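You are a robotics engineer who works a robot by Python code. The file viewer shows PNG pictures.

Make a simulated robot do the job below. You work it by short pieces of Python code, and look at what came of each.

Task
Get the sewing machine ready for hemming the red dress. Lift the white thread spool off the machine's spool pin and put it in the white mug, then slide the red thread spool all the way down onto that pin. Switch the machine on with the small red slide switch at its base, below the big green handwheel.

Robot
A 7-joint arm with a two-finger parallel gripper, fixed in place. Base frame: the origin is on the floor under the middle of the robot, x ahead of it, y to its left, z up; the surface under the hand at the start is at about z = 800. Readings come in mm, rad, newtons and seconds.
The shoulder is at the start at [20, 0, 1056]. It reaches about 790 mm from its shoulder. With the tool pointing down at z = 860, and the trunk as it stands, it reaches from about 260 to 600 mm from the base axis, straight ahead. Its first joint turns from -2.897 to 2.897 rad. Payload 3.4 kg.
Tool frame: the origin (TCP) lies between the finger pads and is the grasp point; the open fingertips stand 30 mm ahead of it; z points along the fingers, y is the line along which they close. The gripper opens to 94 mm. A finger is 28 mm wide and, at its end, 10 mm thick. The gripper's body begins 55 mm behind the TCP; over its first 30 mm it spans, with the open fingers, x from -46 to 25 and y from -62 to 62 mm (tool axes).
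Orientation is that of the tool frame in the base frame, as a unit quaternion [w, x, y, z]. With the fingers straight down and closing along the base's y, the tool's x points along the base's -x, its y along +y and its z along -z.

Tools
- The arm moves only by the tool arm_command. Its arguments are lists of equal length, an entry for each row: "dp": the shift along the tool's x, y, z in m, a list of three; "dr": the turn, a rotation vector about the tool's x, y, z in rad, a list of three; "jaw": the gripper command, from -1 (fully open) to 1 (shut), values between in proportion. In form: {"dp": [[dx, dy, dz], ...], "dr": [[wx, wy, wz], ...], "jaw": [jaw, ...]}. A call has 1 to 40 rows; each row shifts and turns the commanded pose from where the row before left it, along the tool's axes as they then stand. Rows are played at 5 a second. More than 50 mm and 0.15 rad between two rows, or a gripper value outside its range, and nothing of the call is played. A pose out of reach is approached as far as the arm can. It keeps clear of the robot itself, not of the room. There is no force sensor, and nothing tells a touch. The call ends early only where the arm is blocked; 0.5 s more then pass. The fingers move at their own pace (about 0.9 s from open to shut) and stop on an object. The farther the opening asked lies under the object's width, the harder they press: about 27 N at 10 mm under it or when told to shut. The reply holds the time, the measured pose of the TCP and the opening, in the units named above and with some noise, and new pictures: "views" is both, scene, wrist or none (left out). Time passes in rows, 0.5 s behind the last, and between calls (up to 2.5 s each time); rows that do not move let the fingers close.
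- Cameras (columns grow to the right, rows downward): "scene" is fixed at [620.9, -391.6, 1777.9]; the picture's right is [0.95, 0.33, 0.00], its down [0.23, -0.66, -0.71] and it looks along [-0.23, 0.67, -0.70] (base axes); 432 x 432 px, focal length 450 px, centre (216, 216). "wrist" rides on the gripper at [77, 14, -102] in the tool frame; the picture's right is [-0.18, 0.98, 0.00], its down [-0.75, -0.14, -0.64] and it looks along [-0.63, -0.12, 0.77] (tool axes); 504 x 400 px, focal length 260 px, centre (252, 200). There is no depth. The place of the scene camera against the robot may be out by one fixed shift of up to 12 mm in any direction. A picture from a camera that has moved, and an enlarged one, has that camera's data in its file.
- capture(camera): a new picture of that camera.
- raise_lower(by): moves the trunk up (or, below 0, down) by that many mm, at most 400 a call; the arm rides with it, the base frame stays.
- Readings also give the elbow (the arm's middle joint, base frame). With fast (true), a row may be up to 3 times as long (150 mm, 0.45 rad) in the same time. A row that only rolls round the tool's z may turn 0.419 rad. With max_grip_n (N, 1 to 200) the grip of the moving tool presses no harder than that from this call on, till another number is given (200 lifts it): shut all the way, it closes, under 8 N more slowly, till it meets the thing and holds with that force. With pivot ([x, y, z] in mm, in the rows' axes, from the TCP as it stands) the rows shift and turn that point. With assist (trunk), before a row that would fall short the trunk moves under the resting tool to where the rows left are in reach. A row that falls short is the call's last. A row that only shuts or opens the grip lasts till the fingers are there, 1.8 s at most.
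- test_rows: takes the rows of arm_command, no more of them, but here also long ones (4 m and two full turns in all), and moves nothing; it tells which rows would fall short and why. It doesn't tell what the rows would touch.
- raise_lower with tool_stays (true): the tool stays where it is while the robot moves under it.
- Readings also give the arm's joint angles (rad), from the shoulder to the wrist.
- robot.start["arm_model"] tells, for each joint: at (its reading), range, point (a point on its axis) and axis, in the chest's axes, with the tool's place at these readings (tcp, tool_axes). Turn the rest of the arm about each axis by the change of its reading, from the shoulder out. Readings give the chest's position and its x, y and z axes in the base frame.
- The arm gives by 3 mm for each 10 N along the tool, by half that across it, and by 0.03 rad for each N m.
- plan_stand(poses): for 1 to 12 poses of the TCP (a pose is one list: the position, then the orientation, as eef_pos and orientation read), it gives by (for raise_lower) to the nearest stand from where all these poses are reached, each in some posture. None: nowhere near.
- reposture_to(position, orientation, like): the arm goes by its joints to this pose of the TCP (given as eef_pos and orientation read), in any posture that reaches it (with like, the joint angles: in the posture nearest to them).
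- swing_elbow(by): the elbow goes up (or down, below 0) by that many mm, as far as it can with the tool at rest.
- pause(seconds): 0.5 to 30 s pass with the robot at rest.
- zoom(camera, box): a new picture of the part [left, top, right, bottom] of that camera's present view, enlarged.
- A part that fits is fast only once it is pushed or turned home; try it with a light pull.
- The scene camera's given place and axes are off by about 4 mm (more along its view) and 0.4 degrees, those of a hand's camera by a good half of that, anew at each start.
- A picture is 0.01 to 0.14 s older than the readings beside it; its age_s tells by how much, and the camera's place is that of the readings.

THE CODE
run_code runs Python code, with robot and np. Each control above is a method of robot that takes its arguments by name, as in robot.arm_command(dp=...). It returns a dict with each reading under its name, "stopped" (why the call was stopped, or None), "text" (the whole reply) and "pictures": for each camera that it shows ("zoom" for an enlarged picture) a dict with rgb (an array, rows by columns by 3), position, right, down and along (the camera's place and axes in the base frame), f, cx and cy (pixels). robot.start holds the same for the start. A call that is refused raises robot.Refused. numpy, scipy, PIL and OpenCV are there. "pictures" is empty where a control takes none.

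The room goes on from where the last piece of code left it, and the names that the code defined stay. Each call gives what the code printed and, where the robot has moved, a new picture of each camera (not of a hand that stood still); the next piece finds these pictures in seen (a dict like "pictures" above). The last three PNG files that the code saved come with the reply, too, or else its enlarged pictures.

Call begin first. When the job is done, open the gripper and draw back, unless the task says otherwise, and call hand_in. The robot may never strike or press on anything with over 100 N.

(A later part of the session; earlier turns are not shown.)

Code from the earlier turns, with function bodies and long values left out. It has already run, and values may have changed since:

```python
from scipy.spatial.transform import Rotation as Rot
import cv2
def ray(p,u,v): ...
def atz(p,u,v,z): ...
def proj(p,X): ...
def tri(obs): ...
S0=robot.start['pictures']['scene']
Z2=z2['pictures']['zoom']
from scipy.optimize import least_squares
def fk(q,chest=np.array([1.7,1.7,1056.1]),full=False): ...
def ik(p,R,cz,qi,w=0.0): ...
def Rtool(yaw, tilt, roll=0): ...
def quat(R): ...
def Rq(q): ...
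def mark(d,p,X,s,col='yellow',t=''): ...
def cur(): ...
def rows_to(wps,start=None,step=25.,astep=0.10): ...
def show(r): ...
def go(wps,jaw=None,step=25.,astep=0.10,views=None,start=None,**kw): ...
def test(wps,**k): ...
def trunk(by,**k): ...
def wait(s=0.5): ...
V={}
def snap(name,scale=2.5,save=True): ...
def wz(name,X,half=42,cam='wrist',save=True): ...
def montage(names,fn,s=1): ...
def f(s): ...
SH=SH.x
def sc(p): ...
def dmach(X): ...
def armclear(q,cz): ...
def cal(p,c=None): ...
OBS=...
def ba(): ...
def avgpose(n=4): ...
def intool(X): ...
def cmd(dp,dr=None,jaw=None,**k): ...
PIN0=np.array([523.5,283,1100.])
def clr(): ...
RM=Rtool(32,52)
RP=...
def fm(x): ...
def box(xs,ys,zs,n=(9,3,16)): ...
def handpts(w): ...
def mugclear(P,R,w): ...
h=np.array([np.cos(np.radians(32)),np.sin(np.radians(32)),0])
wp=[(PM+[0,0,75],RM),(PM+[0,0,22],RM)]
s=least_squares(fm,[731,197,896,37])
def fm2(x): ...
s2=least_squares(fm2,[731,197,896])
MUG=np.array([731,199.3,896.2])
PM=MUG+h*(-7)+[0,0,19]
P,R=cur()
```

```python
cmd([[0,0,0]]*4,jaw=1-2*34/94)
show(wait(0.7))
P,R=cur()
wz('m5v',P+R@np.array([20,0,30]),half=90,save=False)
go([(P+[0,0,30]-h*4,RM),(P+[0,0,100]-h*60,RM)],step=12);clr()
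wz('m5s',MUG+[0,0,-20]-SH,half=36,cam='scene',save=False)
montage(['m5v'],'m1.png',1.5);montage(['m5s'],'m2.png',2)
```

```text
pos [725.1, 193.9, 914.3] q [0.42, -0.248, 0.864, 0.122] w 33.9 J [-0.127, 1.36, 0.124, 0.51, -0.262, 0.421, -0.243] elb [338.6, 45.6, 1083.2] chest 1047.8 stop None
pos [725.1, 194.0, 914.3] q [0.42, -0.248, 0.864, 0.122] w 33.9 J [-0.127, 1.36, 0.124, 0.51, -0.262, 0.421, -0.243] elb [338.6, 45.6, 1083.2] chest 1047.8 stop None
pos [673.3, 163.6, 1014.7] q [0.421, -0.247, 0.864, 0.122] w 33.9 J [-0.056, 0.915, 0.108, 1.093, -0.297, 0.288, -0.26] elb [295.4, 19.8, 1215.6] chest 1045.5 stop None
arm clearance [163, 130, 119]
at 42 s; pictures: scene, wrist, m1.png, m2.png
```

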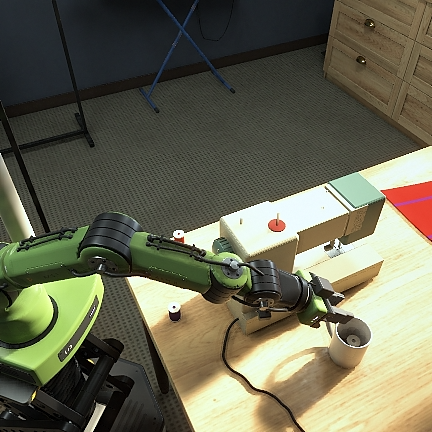

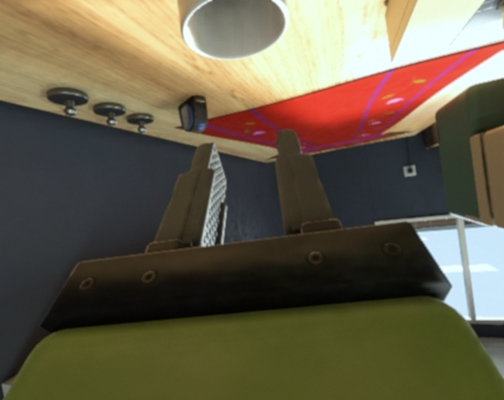

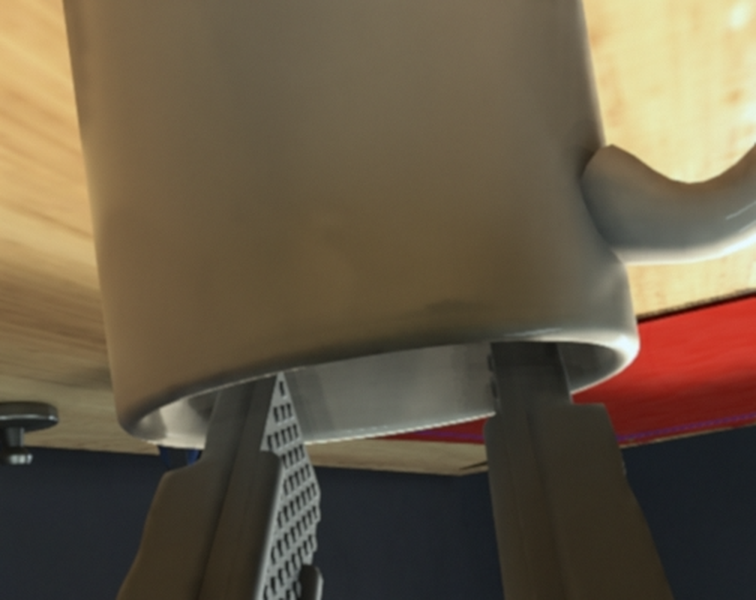

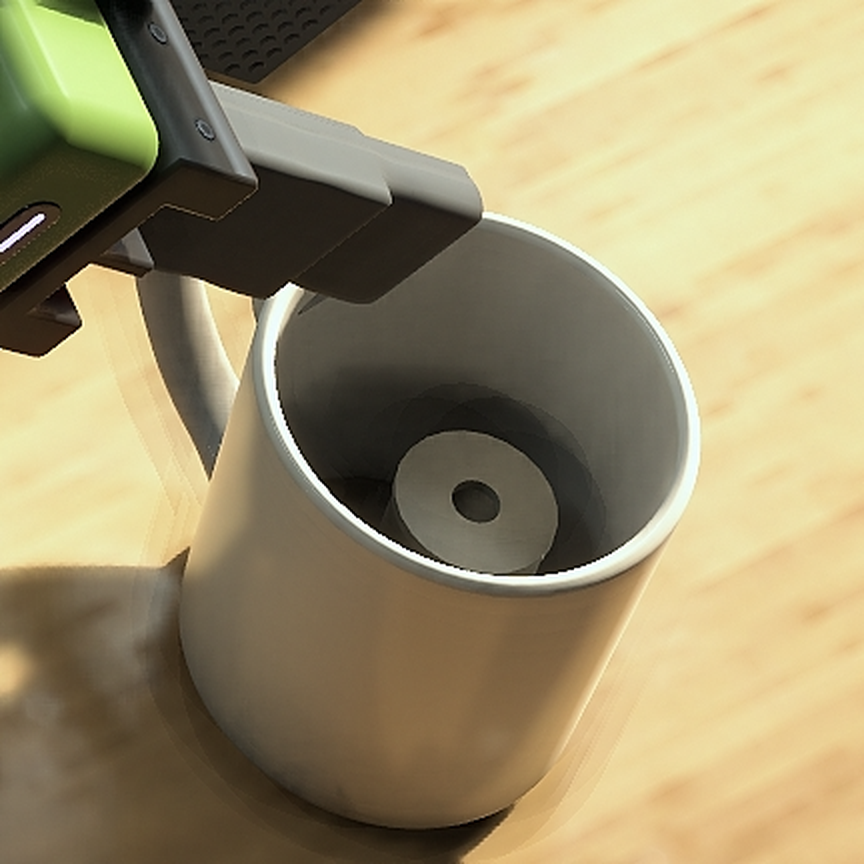

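```python
go([([630,130,1070],RM)],step=20,jaw=-0.3,max_grip_n=200);clr()
trunk(150);clr()
R30=Rtool(32,30)
wp=[([560,170,1220],Rtool(50,30)),([520,225,1175],Rtool(60,30))]
test(wp);go(wp,step=20);clr();wait(1)
wz('p2',PIN0,half=50,save=False)
wp=[([490,260,1205],Rtool(32,30)),([470,290,1175],Rtool(5,30))]
test(wp);go(wp,step=20);clr();wait(1)
wz('p3',PIN0,half=50,save=False)
montage(['p2','p3'],'m1.png',1.5)
```

```text
pos [630.1, 129.5, 1068.9] q [0.424, -0.249, 0.863, 0.118] w 60.7 J [0.014, 0.681, 0.094, 1.346, -0.358, 0.267, -0.278] elb [251.5, 0.2, 1274.9] chest 1045.5 stop None
arm clearance [229, 180, 125]
pos [630.4, 130.7, 1217.4] q [0.423, -0.249, 0.863, 0.118] w 60.7 J [0.026, 0.682, 0.117, 1.351, -0.344, 0.265, -0.29] elb [250.9, -1.4, 1424.0] chest 1195.8 stop None
arm clearance [345, 301, 215]
9 every row is in reach
pos [519.1, 224.4, 1176.3] q [0.224, -0.481, 0.838, 0.127] w 60.7 J [-0.178, 0.653, 0.096, 1.365, -0.407, 0.703, -0.469] elb [239.7, 44.1, 1429.8] chest 1195.6 stop None
arm clearance [326, 283, 149]
10 every row is in reach
pos [471.3, 288.4, 1176.5] q [0.257, -0.042, 0.965, 0.015] w 60.7 J [-0.695, 0.581, 0.072, 1.487, 0.419, 0.595, 0.339] elb [176.2, 132.0, 1446.0] chest 1195.3 stop None
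arm clearance [325, 281, 149]
at 53 s; pictures: scene, wrist, m1.png
```

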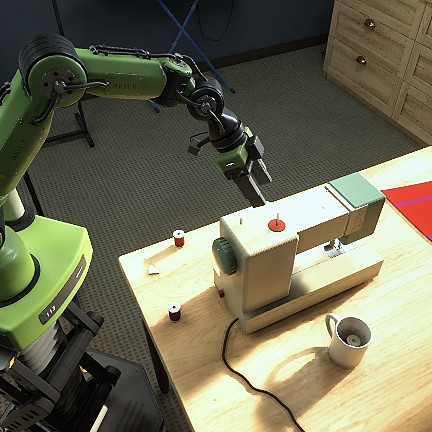

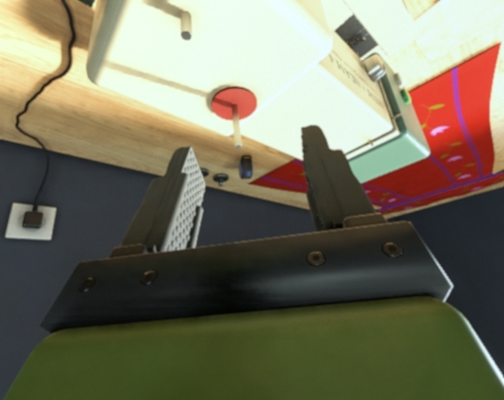

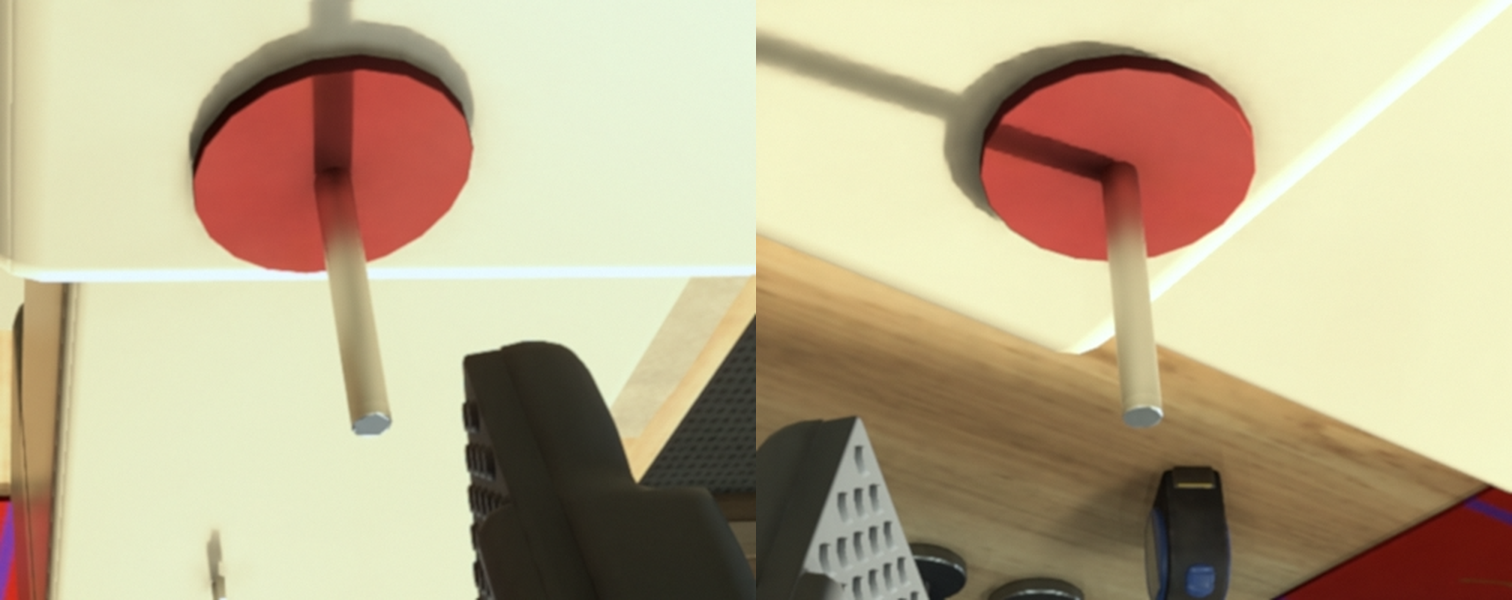

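```python
OBS['pintop']=[('p1',241,220),('p2',371.5/1.5,423.5/1.5),('p3',(1142.5-756)/1.5,416/1.5)]
OBS['pinfoot']=[('p1',218.5,18),('p2',333.5/1.5,178/1.5),('p3',(1120.5-756)/1.5,173/1.5)]
CAL,PTS=ba();print(PTS)
for k in ('pintop','pinfoot'): print(tri([(cal(V[n]),u,v) for n,u,v in OBS[k]]))
RS=atz(sc(Z2),176,68,845);print('red top',RS)
hr=np.array([np.cos(np.radians(60)),np.sin(np.radians(60)),0])
wp=[([380,310,1215],Rtool(30,25)),([240,340,1200],Rtool(58,15)),([235,360,1000],Rtool(58,10))]
test(wp)
```

```text
cal [-0.891  1.555  1.837] [-0.173 -0.05  -0.039] res [-0.4  0.8  0.9 -0.8 -0.2 -0.2  0.6  1.9  0.3 -1.9  0.3 -2.  -0.7  1.1
 -0.4  0.6  0.2  2.8  0.1 -1.7 -0.2 -1.1  0.   1.6  0.8 -1.  -0.4  0.7
 -0.4 -0.1  0.2 -1.1 -1.1  0.2  0.2  1.4 -0.3 -1.5  0.9 -0.6 -0.6  0.3
 -0.6  0.4  0.9  0.4 -0.4 -0.1 -0.8 -0.4 -1.3  0.5 -0.5  0.5 -0.   2.1
  1.5 -1.3  1.  -1.6]
{'hole': array([ 523.986,  283.109, 1123.479]), 'felt': array([ 523.495,  282.889, 1077.978]), 'guide': array([ 606.44 ,  365.651, 1079.557]), 'winder': array([ 451.545,  265.005, 1089.599]), 'pintop': array([ 525.639,  284.403, 1116.907]), 'pinfoot': array([ 525.355,  284.511, 1078.099])}
(array([ 525.64,  284.43, 1116.87]), [0.45, 0.23, 0.27])
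(array([ 525.389,  284.569, 1078.107]), [0.38, 0.16, 0.3])
red top [240.538 387.133 845.   ]
20 every row is in reach
at 53 s; pictures: scene, wrist
```

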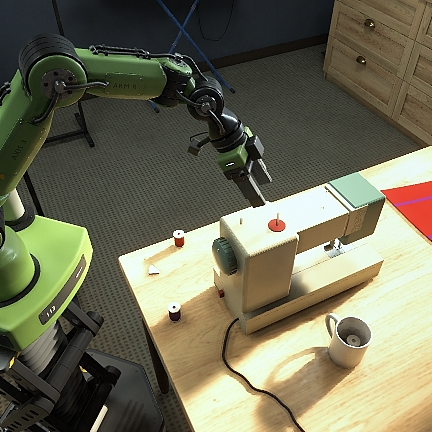

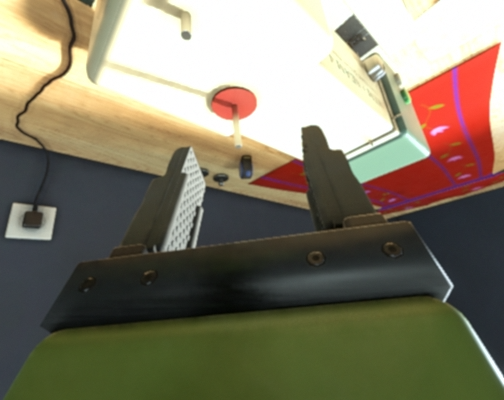

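```python
wp=[([380,310,1215],Rtool(30,25)),([250,350,1200],Rtool(58,15))]
go(wp,step=25);clr()
trunk(-100)
wp=[([255,370,960],Rtool(58,10))]
test(wp);go(wp,step=20);wait(1)
RS=np.array([240,388,825.])
wz('r1',RS,half=45,save=False)
wp=[([215,375,915],Rtool(35,20))]
test(wp);go(wp,step=15);wait(1)
wz('r2',RS,half=50,save=False)
montage(['r1','r2'],'m1.png',1.5)
```

```text
pos [248.8, 350.1, 1198.5] q [0.114, -0.481, 0.867, 0.064] w 60.7 J [-0.796, 0.286, 0.267, 1.808, 0.113, 0.789, -0.065] elb [99.3, 93.8, 1495.2] chest 1195.5 stop None
arm clearance [417, 369, 246]
pos [248.9, 349.6, 1098.9] q [0.114, -0.481, 0.867, 0.064] w 60.7 J [-0.812, 0.29, 0.243, 1.813, 0.101, 0.78, -0.061] elb [96.4, 95.2, 1398.3] chest 1097.9 stop None
6 every row is in reach
pos [252.7, 371.5, 959.7] q [0.077, -0.483, 0.871, 0.041] w 60.7 J [-0.869, 0.621, 0.23, 1.855, 0.162, 0.494, -0.058] elb [150.4, 167.2, 1338.9] chest 1098.0 stop None
5 every row is in reach
pos [218.8, 373.5, 914.8] q [0.165, -0.295, 0.94, 0.05] w 60.7 J [-1.038, 0.684, 0.274, 2.058, 0.377, 0.115, 0.52] elb [129.4, 202.6, 1326.0] chest 1098.5 stop None
at 63 s; pictures: scene, wrist, m1.png
```

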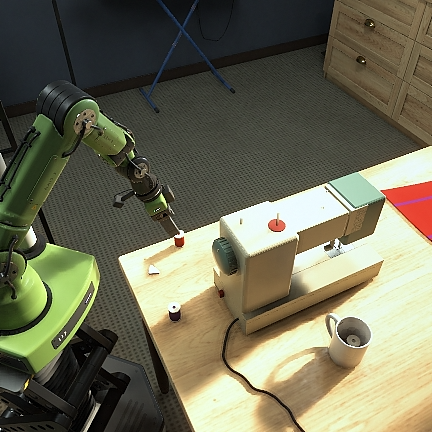

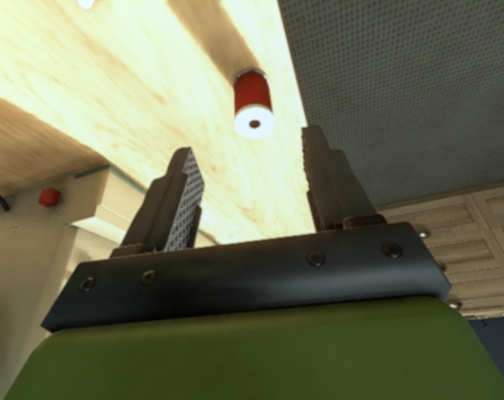

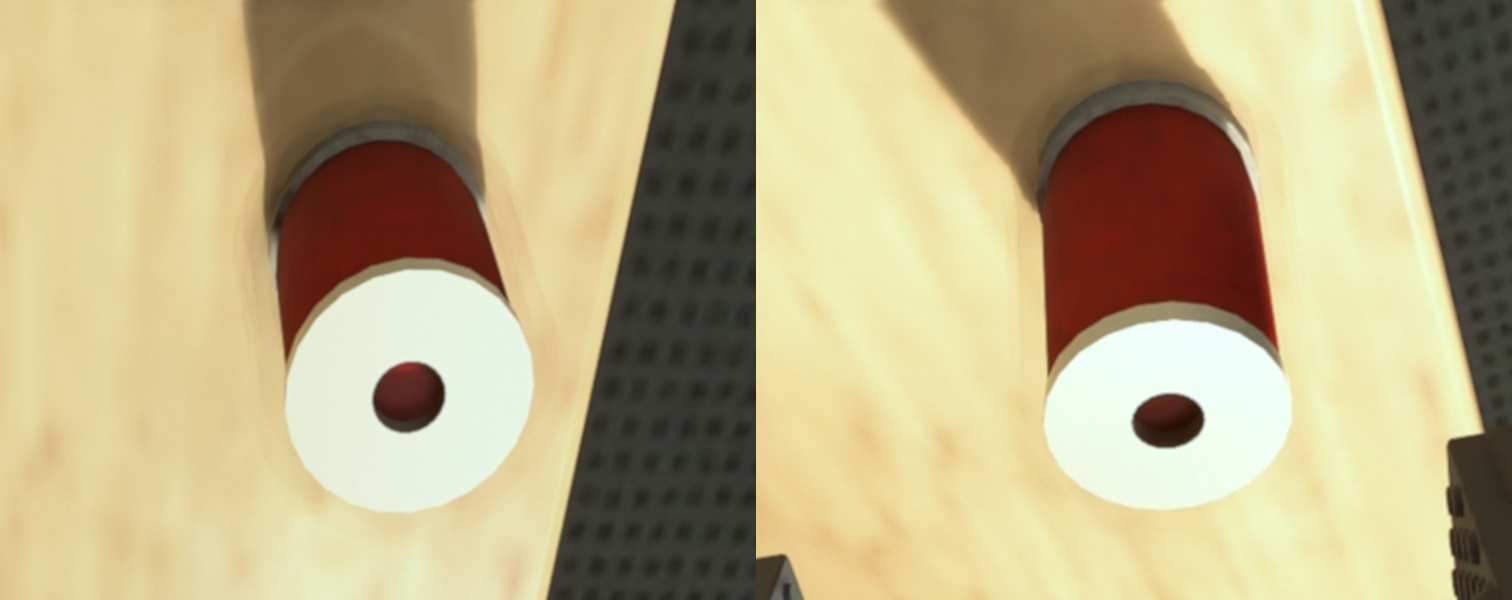

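```python
OBS['red']=[('r1',409/1.5,397/1.5),('r2',(1168-756)/1.5,420/1.5)]
RT,e=tri([(cal(V[n]),u,v) for n,u,v in OBS['red']]);print(RT,e)
print('dia',np.linalg.norm(atz(cal(V['r1']),286/1.5,405/1.5,RT[2])-atz(cal(V['r1']),533/1.5,380/1.5,RT[2])))
for tilt in (25,30):
    print(robot.plan_stand(poses=[[525,284,z]+quat(Rtool(32,tilt)) for z in (1115,1185)])['text'])
    print([ik(np.array([522,282,z]),Rtool(32,tilt),1196,np.array([-.55,.6,0,1.4,-.1,.6,0])) for z in (1115,1185)])
RR=Rtool(55,30)
hr=np.array([np.cos(np.radians(55)),np.sin(np.radians(55)),0])
PR=RT+[0,0,-36]-RR@np.array([14,0,30.])+hr*3
print(PR,RR.T@(RT-PR))
wp=[(PR+[0,0,50],RR)]
test(wp+[(PR,RR)]);go(wp,step=12);wait(1)
wz('r3',RT+[0,0,-20],half=60,save=False);montage(['r3'],'m1.png',2)
```

```text
[238.525 393.01  844.986] [0.06, 0.06]
dia 29.235045201220828
by: 100.0
[(array([-0.517,  0.777, -0.044,  1.332, -0.071,  0.597, -0.013]), np.float64(0.00011787633346446388)), (array([-0.511,  0.702, -0.037,  1.196, -0.077,  0.807, -0.003]), np.float64(0.00042817569151318914))]
by: 100.0
[(array([-0.517,  0.74 , -0.044,  1.443, -0.069,  0.436, -0.02 ]), np.float64(0.0001545073876039505)), (array([-0.513,  0.653, -0.041,  1.323, -0.076,  0.643, -0.01 ]), np.float64(0.00012092241659570095))]
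[238.597 393.112 841.967] [-1.402 -0.    -2.677]
6 every row is in reach
pos [239.6, 392.4, 892.3] q [0.23, -0.448, 0.856, 0.121] w 60.7 J [-0.946, 0.764, 0.25, 2.135, 0.237, -0.272, 0.119] elb [155.8, 206.7, 1309.0] chest 1098.5 stop None
at 65 s; pictures: scene, wrist, m1.png
```

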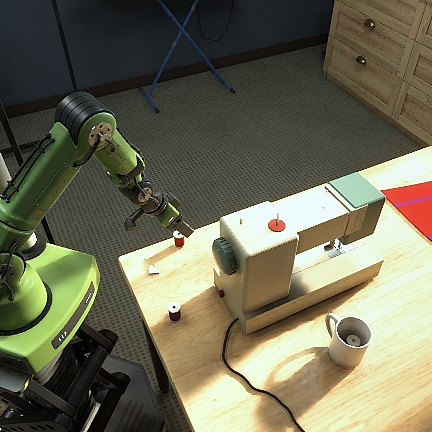

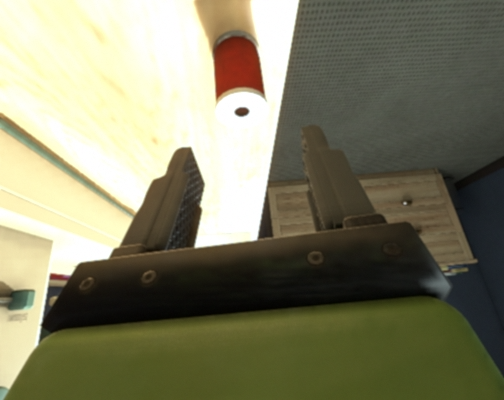

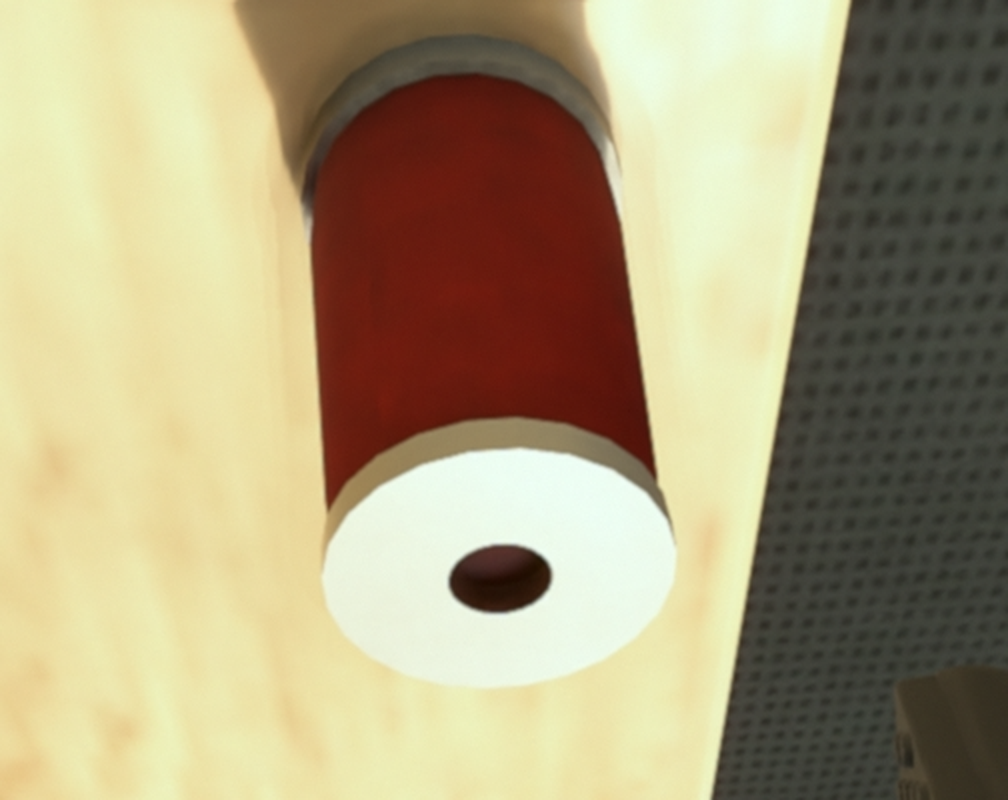

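```python
OBS['red'].append(('r3',250.2,289.2))
RT,e=tri([(cal(V[n]),u,v) for n,u,v in OBS['red']]);print(RT,e)
PR=RT+[0,0,-35]-RR@np.array([14,0,30.])+hr*1.5
go([(PR,RR)],step=8);show(wait(1));print(PR,intool(RT))
P,R=cur()
wz('r4',RT+[0,0,-22],half=72,save=False);montage(['r4'],'m1.png',2)
```

```text
[238.601 393.195 844.549] [0.05, 0.24, 0.25]
pos [235.3, 392.1, 842.0] q [0.229, -0.447, 0.857, 0.116] w 60.7 J [-0.969, 0.916, 0.234, 2.098, 0.257, -0.38, 0.131] elb [170.3, 230.6, 1270.6] chest 1098.5 stop None
pos [235.4, 391.6, 841.8] q [0.229, -0.447, 0.857, 0.117] w 60.7 J [-0.967, 0.918, 0.234, 2.098, 0.255, -0.382, 0.131] elb [170.3, 230.6, 1270.6] chest 1098.5 stop None
[237.812 392.069 842.529] [-4.089 -1.72  -0.818]
at 68 s; pictures: scene, wrist, m1.png
```

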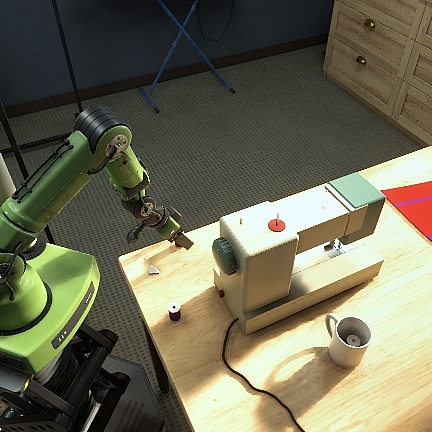

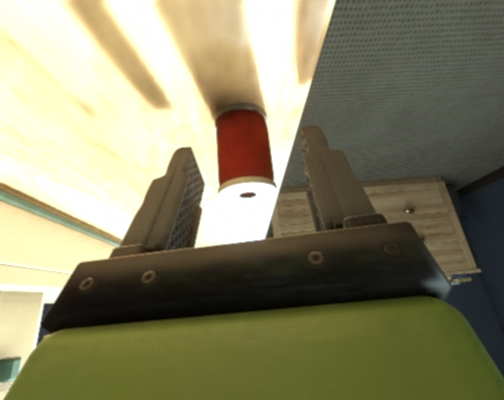

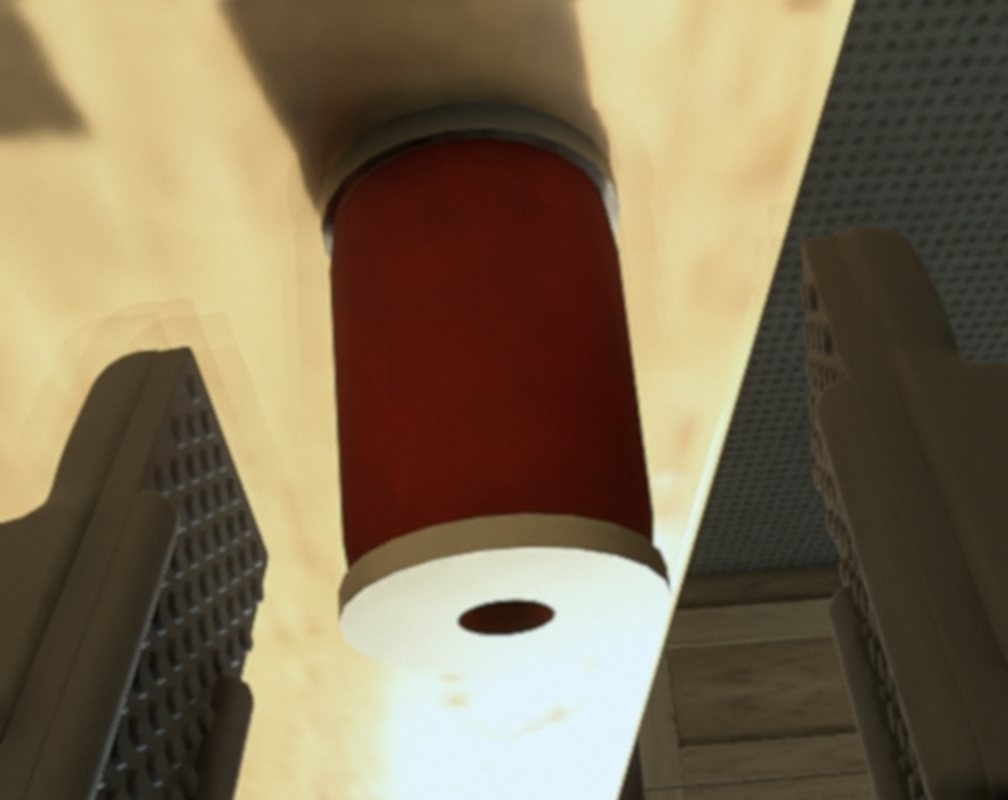

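```python
o,d=ray(cal(V['r4']),253.2,308.5);X=o+d*((RT-o)@d);print('from this view',intool(X))
cmd([[-1.5,-1.5,0.8]],jaw=0.2);show(wait(0.7));print(intool(RT))
```

```text
from this view [-3.726 -1.258 -0.456]
pos [239.1, 391.1, 841.4] q [0.229, -0.447, 0.857, 0.117] w 37.5 J [-0.962, 0.92, 0.232, 2.093, 0.25, -0.377, 0.122] elb [172.2, 231.0, 1268.1] chest 1098.5 stop None
pos [239.1, 391.1, 841.4] q [0.229, -0.447, 0.857, 0.117] w 37.5 J [-0.962, 0.92, 0.232, 2.093, 0.251, -0.377, 0.122] elb [172.2, 231.0, 1268.1] chest 1098.5 stop None
[-2.81   1.597 -2.027]
at 70 s; pictures: scene, wrist
```

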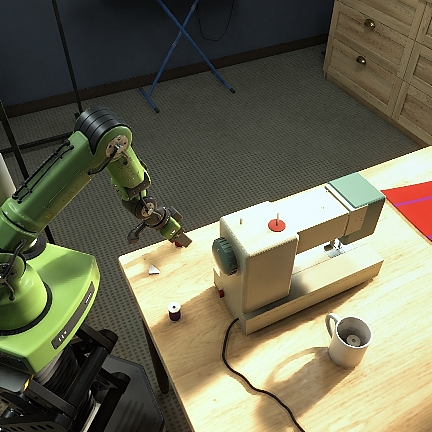

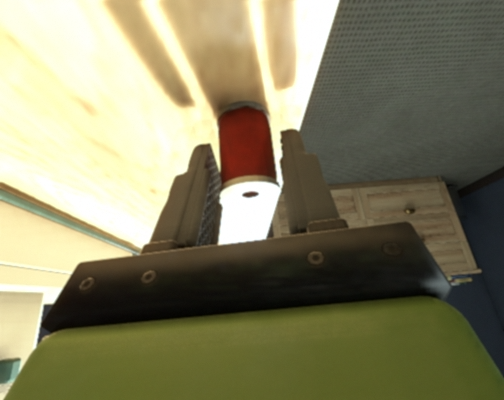

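```python
def darkblob(z,uv,r=45):
    g=cv2.GaussianBlur(z['rgb'].astype(np.float32)[:,:,1],(0,0),1.0)
    u,v=int(uv[0]),int(uv[1]);t=(g[v,u]+np.percentile(g[max(v-r,0):v+r,max(u-r,0):u+r],85))/2
    n,l,st,c=cv2.connectedComponentsWithStats((g<t).astype(np.uint8))
    k=l[v,u];return c[k],st[k]
z=wz('r5',RT+[0,0,-22],half=72,save=False);montage(['r5'],'m1.png',2)
c,st=darkblob(z,proj(cal(z),RT),30);print(c,st)
o,d=ray(cal(z),*c);X=o+d*((RT-o)@d);print('from this view',intool(X))
```

```text
[254.174 311.986] [231 304  48  17 648]
from this view [-2.802  2.127 -1.941]
at 70 s; pictures: m1.png
```

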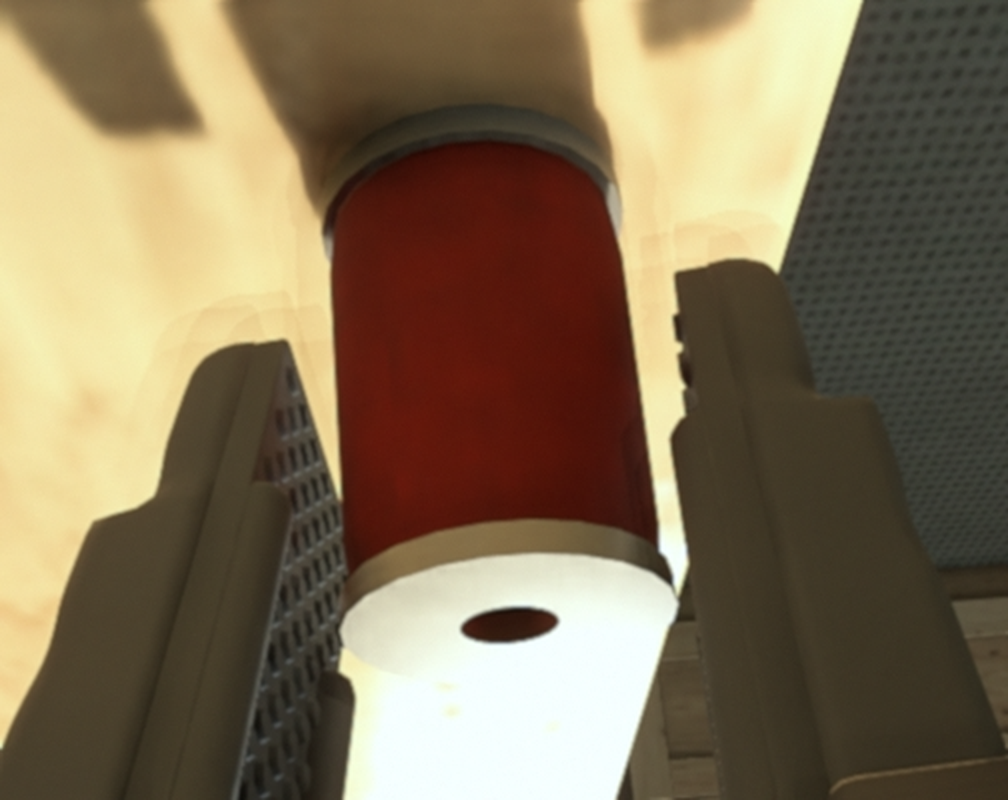

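```python
for n,p in V.items():
    if np.linalg.norm(p['position']-S0['position'])>1:
        print(n,p['R'].T@(p['position']-p['P']),(p['R'].T@p['along']).round(4),(p['R'].T@p['right']).round(4),p['age_s'])
r=robot.capture(camera='wrist');print(r.keys(),r['text'])
```

```text
a [  77.094   13.884 -102.852] [-0.631 -0.119  0.767] [-0.184  0.983  0.001] 0.016
a1 [  77.094   13.884 -102.852] [-0.631 -0.119  0.767] [-0.184  0.983  0.001] 0.016
a2 [  77.094   13.884 -102.852] [-0.631 -0.119  0.767] [-0.184  0.983  0.001] 0.016
b [  76.563   13.671 -101.573] [-0.63  -0.118  0.768] [-0.184  0.983 -0.   ] 0.029
b1 [  76.563   13.671 -101.573] [-0.63  -0.118  0.768] [-0.184  0.983 -0.   ] 0.029
b2 [  76.563   13.671 -101.573] [-0.63  -0.118  0.768] [-0.184  0.983 -0.   ] 0.029
c [  75.252   14.473 -102.614] [-0.632 -0.118  0.766] [-0.183  0.983 -0.   ] 0.024
c1 [  75.252   14.473 -102.614] [-0.632 -0.118  0.766] [-0.183  0.983 -0.   ] 0.024
d [  77.203   13.747 -100.287] [-0.63  -0.118  0.767] [-0.184  0.983 -0.   ] 0.028
d1 [  77.203   13.747 -100.287] [-0.63  -0.118  0.767] [-0.184  0.983 -0.   ] 0.028
ft [  77.203   13.747 -100.287] [-0.63  -0.118  0.767] [-0.184  0.983 -0.   ] 0.028
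e1 [  76.616   12.397 -102.196] [-0.631 -0.116  0.767] [-0.185  0.983 -0.004] 0.05
g1 [  76.007   13.221 -103.337] [-0.63  -0.115  0.768] [-0.182  0.983 -0.001] 0.027
h0 [  77.168   13.818 -102.906] [-0.629 -0.116  0.769] [-0.183  0.983 -0.002] 0.034
p1 [  76.597   12.903 -103.327] [-0.629 -0.116  0.768] [-0.182  0.983 -0.   ] 0.021
m1v [  75.973   15.694 -100.809] [-0.632 -0.121  0.765] [-0.185  0.983  0.003] 0.018
m2v [  76.653   14.083 -102.993] [-0.63  -0.118  0.768] [-0.185  0.983 -0.001] 0.036
m3v [  77.325   15.291 -102.896] [-0.631 -0.118  0.767] [-0.183  0.983  0.001] 0.027
m4v [  76.637   14.055 -102.1  ] [-0.631 -0.117  0.767] [-0.185  0.983 -0.002] 0.02
m5v [  75.737   14.91  -101.846] [-0.632 -0.119  0.766] [-0.184  0.983  0.   ] 0.048
p2 [  76.979   14.084 -102.314] [-0.633 -0.116  0.765] [-0.182  0.983 -0.002] 0.032
p3 [  77.489   16.758 -102.885] [-0.632 -0.118  0.765] [-0.183  0.983  0.001] 0.04
r1 [  76.202   11.875 -101.723] [-0.631 -0.118  0.766] [-0.182  0.983  0.001] 0.039
r2 [  76.308   13.987 -104.053] [-0.63  -0.119  0.768] [-0.183  0.983  0.002] 0.033
r3 [  77.903   14.484 -101.929] [-0.631 -0.118  0.767] [-0.182  0.983  0.001] 0.045
r4 [  75.363   13.29  -101.297] [-0.631 -0.117  0.767] [-0.184  0.983 -0.002] 0.022
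r5 [  75.508   15.408 -102.312] [-0.631 -0.117  0.767] [-0.184  0.983 -0.001] 0.035
dict_keys(['stopped', 'text', 'taken', 'pictures']) taken
at 70 s; pictures: none, as the robot has not moved
```

```python
Wn=[n for n,p in V.items() if np.linalg.norm(p['position']-S0['position'])>1]
TCm={k:np.mean([V[n]['R'].T@(V[n][k]-(V[n]['P'] if k=='position' else 0)) for n in Wn],axis=0) for k in ('position','right','down','along')}
print(TCm)
TCAL=np.zeros(6)
def tc(p,c=None):
    c=TCAL if c is None else c
    Q=Rot.from_rotvec(c[3:]).as_matrix()
    o={k:Q@TCm[k] for k in ('right','down','along')};o['position']=TCm['position']+c[:3]
    o.update(f=p['f'],cx=p['cx'],cy=p['cy']);return o
FT2=[('ft',56,(262/3,402/3),(1134/3,250/3)),('e1',56,(89.5,179.5),(381,129.5)),('r4',60.7,(94,173.5),(402,120.5)),('r5',37.5,(143.5,170.5),(338,136))]
for n,w,a,b in FT2:
    out=[]
    for uv in (a,b):
        o,d=ray(tc(V[n]),*uv);out.append(o+d*(30-o[2])/d[2])
    print(n,w,out,'mid',(out[0]+out[1])/2,'gap',out[1][1]-out[0][1])
for n,uv in (('r4',(253.2,308.5)),('r5',(254.2,312)),('g1',(246.5,262)),('e1',(243.5,258.5))):
    o,d=ray(tc(V[n]),*uv);print(n,o+d*((np.array([-3,0,-1.]) if n[0]=='r' else np.array([1,0,11.]))-o)@d*1 if False else o+d*(((np.array([-3,0,-1.]) if n[0]=='r' else np.array([1,0,11.]))-o)@d))
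```

```text
{'position': array([  76.576,   14.041, -102.159]), 'right': array([-0.184,  0.983, -0.   ]), 'down': array([-0.754, -0.141, -0.642]), 'along': array([-0.631, -0.118,  0.767])}
ft 56 [array([ 12.871, -30.317,  30.   ]), array([12.958, 26.887, 30.   ])] mid [12.914 -1.715 30.   ] gap 57.20416023508936
e1 56 [array([ 12.94 , -30.445,  30.   ]), array([12.861, 26.899, 30.   ])] mid [12.9   -1.773 30.   ] gap 57.34399075210017
r4 60.7 [array([ 13.016, -33.076,  30.   ]), array([12.961, 29.233, 30.   ])] mid [12.988 -1.922 30.   ] gap 62.30886707453766
r5 37.5 [array([ 12.817, -21.512,  30.   ]), array([13.002, 17.901, 30.   ])] mid [12.909 -1.805 30.   ] gap 39.41305988392555
r4 [-2.832 -2.824 -1.34 ]
r5 [-2.782 -1.612 -1.078]
g1 [ 1.406 -1.802 11.018]
e1 [ 1.484 -1.539 11.109]
at 70 s; pictures: none, as the robot has not moved
```

```python
TCAL=np.array([0.3,1.8,0.8,0,0,0])
cmd([[0,0,0]]*3,jaw=1.0,max_grip_n=22);show(wait(0.7))
def tz(name,Xt,half=72):
    u,v=proj(tc(dict(f=260.2,cx=252,cy=200)),Xt);hw=half*504/400
    u=min(max(u,hw),504-hw);v=min(max(v,half),400-half)
    r=robot.zoom(camera='wrist',box=[int(round(u-hw)),int(round(v-half)),int(round(u+hw)),int(round(v+half))])
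    z=dict(r['pictures']['zoom']);z['P'],z['R']=cur();V[name]=z;return z
SC_=np.array([8.5,0,18.])
tz('r6',SC_)
up=lambda mm: (RR.T@np.array([0,0,mm])).tolist()
cmd([up(5)]*8);wait(0.5)
tz('r7',SC_)
montage(['r6','r7'],'m1.png',1.5)
```

```text
pos [238.3, 392.5, 841.9] q [0.227, -0.448, 0.857, 0.116] w 29.3 J [-0.962, 0.92, 0.232, 2.087, 0.25, -0.368, 0.122] elb [172.2, 231.0, 1268.1] chest 1098.5 stop None
pos [238.3, 392.5, 841.9] q [0.227, -0.448, 0.857, 0.116] w 29.3 J [-0.962, 0.92, 0.232, 2.087, 0.25, -0.368, 0.122] elb [172.2, 231.0, 1268.1] chest 1098.5 stop None
pos [239.5, 390.9, 881.8] q [0.227, -0.448, 0.857, 0.116] w 29.3 J [-0.946, 0.792, 0.248, 2.119, 0.243, -0.272, 0.117] elb [158.8, 211.8, 1300.7] chest 1098.5 stop None
at 74 s; pictures: scene, wrist, m1.png
```

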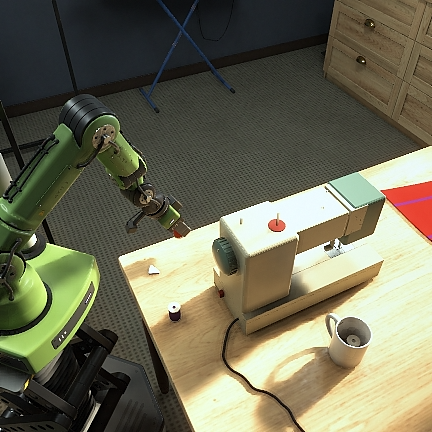

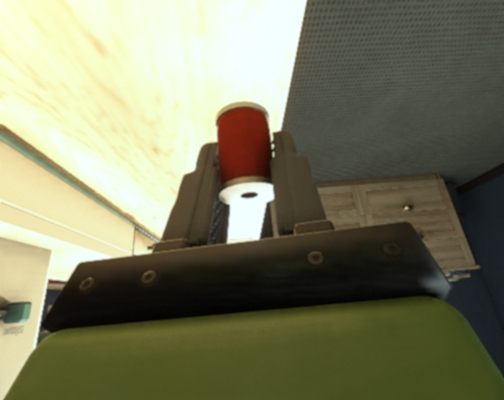

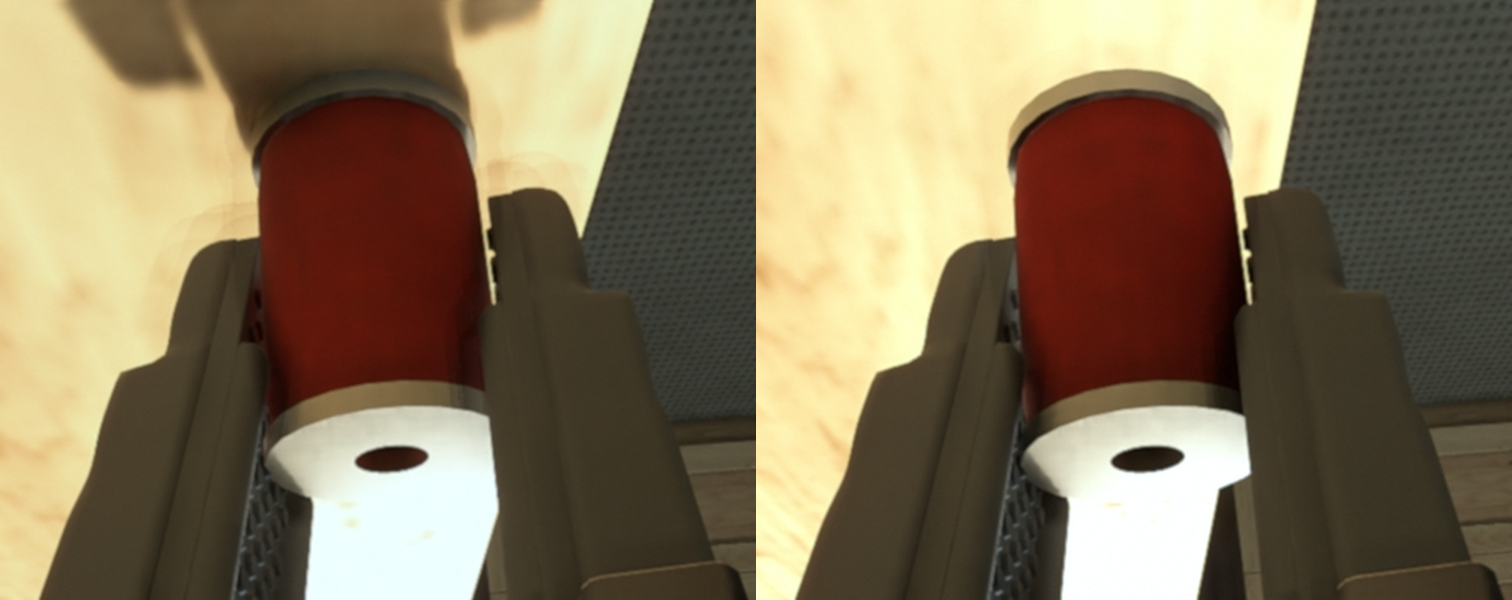

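```python
P,R=cur()
go([([250,370,1120],RR)],step=22)
trunk(100)
PINT=PTS['pintop'].copy()
ST_=np.array([-2.7,0.2,-1.2]);SB_=ST_+45.4*np.array([.5,0,.866])
PP=PINT+[0,0,22]-R30@SB_
wp=[([440,300,1220],R30),(PP+[0,0,25],R30),(PP,R30)]
print(PP);test(wp)
go(wp,step=15);clr();show(wait(1))
tz('q1',SB_+np.array([.5,0,.866])*12,half=75)
wz('qs1',PIN0+[0,7,15],half=36,cam='scene',save=False)
montage(['q1'],'m1.png',2);montage(['qs1'],'m2.png',2)
```

```text
pos [248.6, 369.1, 1120.0] q [0.232, -0.447, 0.856, 0.12] w 29.3 J [-0.815, 0.195, 0.283, 1.953, 0.127, 0.471, 0.026] elb [78.2, 77.5, 1407.9] chest 1097.5 stop None
pos [249.5, 369.2, 1218.1] q [0.231, -0.446, 0.856, 0.119] w 29.2 J [-0.829, 0.194, 0.264, 1.948, 0.122, 0.476, 0.028] elb [77.2, 78.9, 1506.1] chest 1194.6 stop None
[ 524.271  283.313 1181.917]
14 every row is in reach
pos [523.8, 282.3, 1183.0] q [0.248, -0.265, 0.929, 0.073] w 29.2 J [-0.457, 0.651, 0.068, 1.323, 0.01, 0.644, -0.065] elb [217.7, 100.9, 1432.9] chest 1194.8 stop None
arm clearance [320, 285, 155]
pos [523.6, 282.4, 1183.2] q [0.248, -0.265, 0.929, 0.073] w 29.2 J [-0.457, 0.651, 0.068, 1.323, 0.01, 0.646, -0.065] elb [217.7, 100.9, 1432.9] chest 1194.8 stop None
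at 85 s; pictures: scene, wrist, m1.png, m2.png
```

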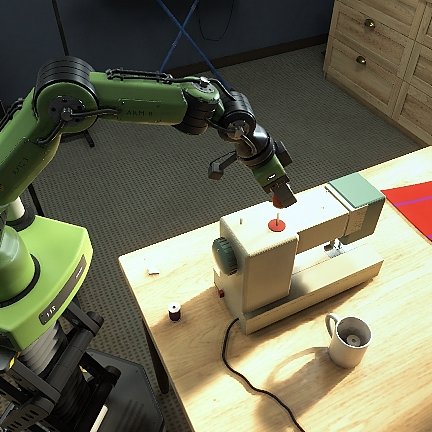

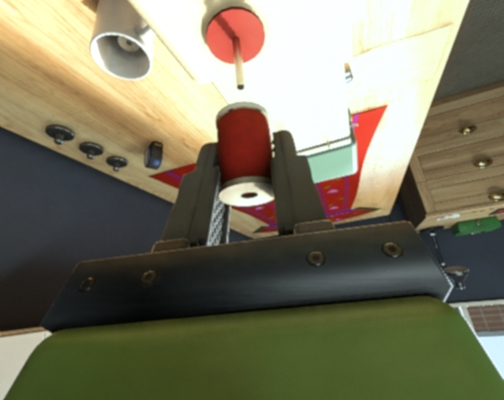

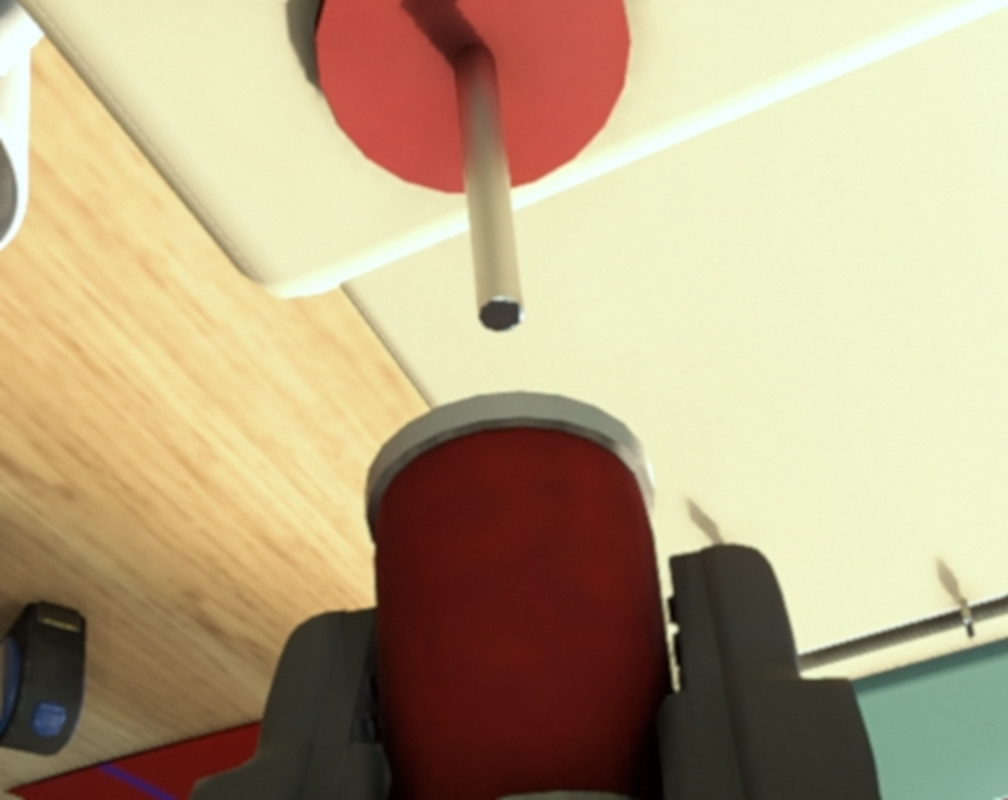

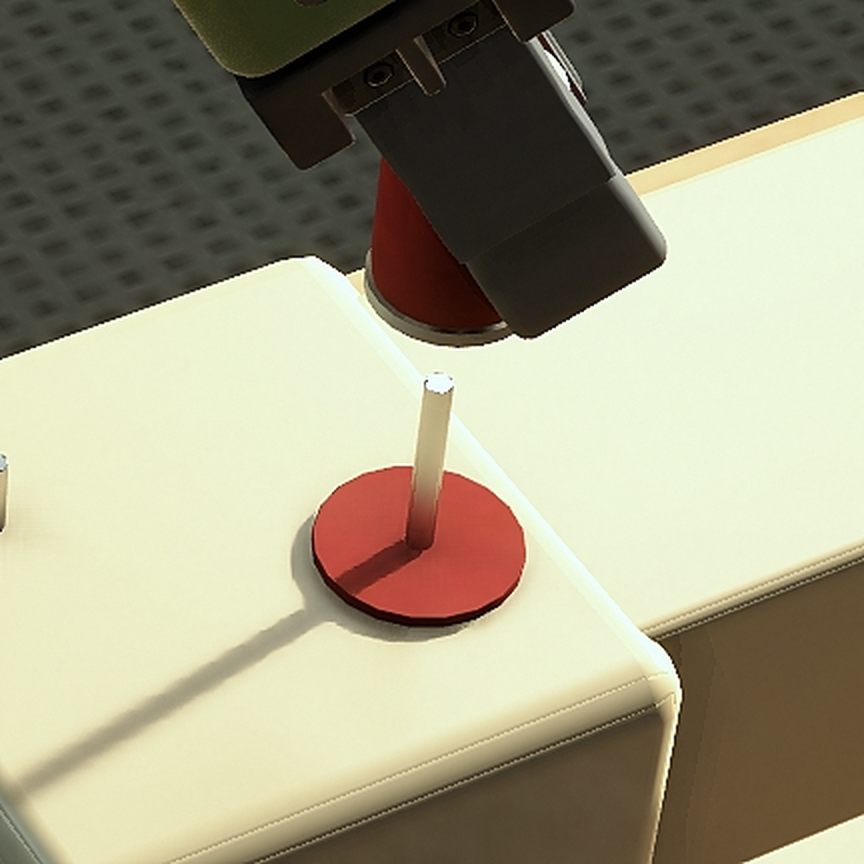

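```python
def anchor(p,X,uv):
    p=dict(p);o,d=ray(p,*uv);Y=o+d*((X-o)@d);p['position']=p['position']+(X-Y);return p
def edge_refine(z,C,rad,angs,p,span=5):
    g=cv2.GaussianBlur(z['rgb'].astype(np.float32).mean(2),(0,0),0.7)
    from scipy.ndimage import map_coordinates
    out=[]
    for a in angs:
        e=np.array([np.cos(a),np.sin(a),0]);t=np.array([-np.sin(a),np.cos(a),0])
        uv=proj(p,C+rad*e);tt=proj(p,C+rad*e+0.1*t)-uv;n=np.array([tt[1],-tt[0]]);n/=np.linalg.norm(n)
        if n@(uv-proj(p,C))<0:n=-n
        s=np.arange(-span,span,0.1);pts=uv+s[:,None]*n
        v=map_coordinates(g,[pts[:,1]-0.5,pts[:,0]-0.5],order=1);k=np.argmax(np.gradient(v));out.append(pts[k])
    return out
def offset(wn,wpin,wpts,sn,spin,spts,verbose=True):
    pw=anchor(cal(V[wn]),PINT,wpin);ps=anchor(sc(V[sn]),PINT,spin)
    def f(x): return np.array([np.linalg.norm(atz(p,u,v,x[2])[:2]-x[:2])-14.7 for p,pts in ((pw,wpts),(ps,spts)) for u,v in pts])
    s=least_squares(f,PINT+[0,0,20])
    if verbose: print('manual',s.x-PINT,s.fun.round(1))
    C=s.x
    aw=np.arctan2(*(pw['position']-C)[1::-1]);as_=np.arctan2(*(ps['position']-C)[1::-1])
    wpts=edge_refine(V[wn],C,14.7,aw+np.linspace(-1.2,1.1,15),pw,4);spts=edge_refine(V[sn],C,14.7,as_+np.linspace(-1.3,.5,12),ps,3)
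    s=least_squares(f,C,loss='soft_l1',f_scale=.2);print('auto',s.x-PINT,s.fun.round(1))
    return s.x-PINT
H=lambda L:[(u/2,v/2) for u,v in L]
off=offset('q1',(250.5,157),H([(366,500),(372,470),(395,432),(440,404),(480,394),(520,391),(565,397),(605,415),(635,445),(652,480)]),
 'qs1',(219.2,191.7),H([(364,285),(370,305),(388,325),(420,341),(455,347),(490,344),(510,336)]))
print('by readings',cur()[0]+cur()[1]@SB_-PINT)
print('foot check',proj(anchor(sc(V['qs1']),PINT,(219.2,191.7)),[PINT[0],PINT[1],1078.1])*2,proj(anchor(cal(V['q1']),PINT,(250.5,157)),[PINT[0],PINT[1],1078.1])*2)
```

```text
manual [ 0.157 -1.422 23.922] [-0.3 -0.4  0.1  0.3  0.1  0.1 -0.1 -0.3 -0.5  0.3  0.1  0.1  0.1 -0.
 -0.1  0.1  0.1]
auto [ 0.155 -1.385 23.912] [ 0.  -0.   0.  -0.  -0.1 -0.   0.1 -0.1  0.1  0.   0.1  0.  -0.1 -0.1
 -0.1  0.1  0.1  0.   0.  -0.   0.1 -0.1 -0.1  0.1  0.3 -0.   0. ]
by readings [-0.789 -0.777 23.283]
foot check [417.415 539.759] [473.458  59.88 ]
at 85 s; pictures: none, as the robot has not moved
```

```python
def wmove(d,n=1,**k):
    d=R30.T@np.array(d,float)/n;return cmd([d.tolist()]*n,**k)
wmove([-0.15,1.4,-19],4);show(wait(1))
tz('q2',SB_+np.array([.5,0,.866])*12,half=75)
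wz('qs2',PIN0+[0,7,15],half=36,cam='scene',save=False)
montage(['q2'],'m1.png',2);montage(['qs2'],'m2.png',2)
print(V['qs2']['cx'],V['qs1']['cx'],V['qs2']['cy'],V['qs1']['cy'])
```

```text
pos [524.5, 282.5, 1164.0] q [0.248, -0.267, 0.928, 0.073] w 29.2 J [-0.463, 0.675, 0.068, 1.353, 0.014, 0.59, -0.063] elb [221.0, 104.6, 1425.7] chest 1194.8 stop None
pos [524.4, 282.4, 1164.1] q [0.248, -0.266, 0.929, 0.074] w 29.2 J [-0.463, 0.675, 0.068, 1.353, 0.014, 0.592, -0.065] elb [221.0, 104.6, 1425.7] chest 1194.8 stop None
-156.0 -156.0 216.0 216.0
at 87 s; pictures: scene, wrist, m1.png, m2.png
```

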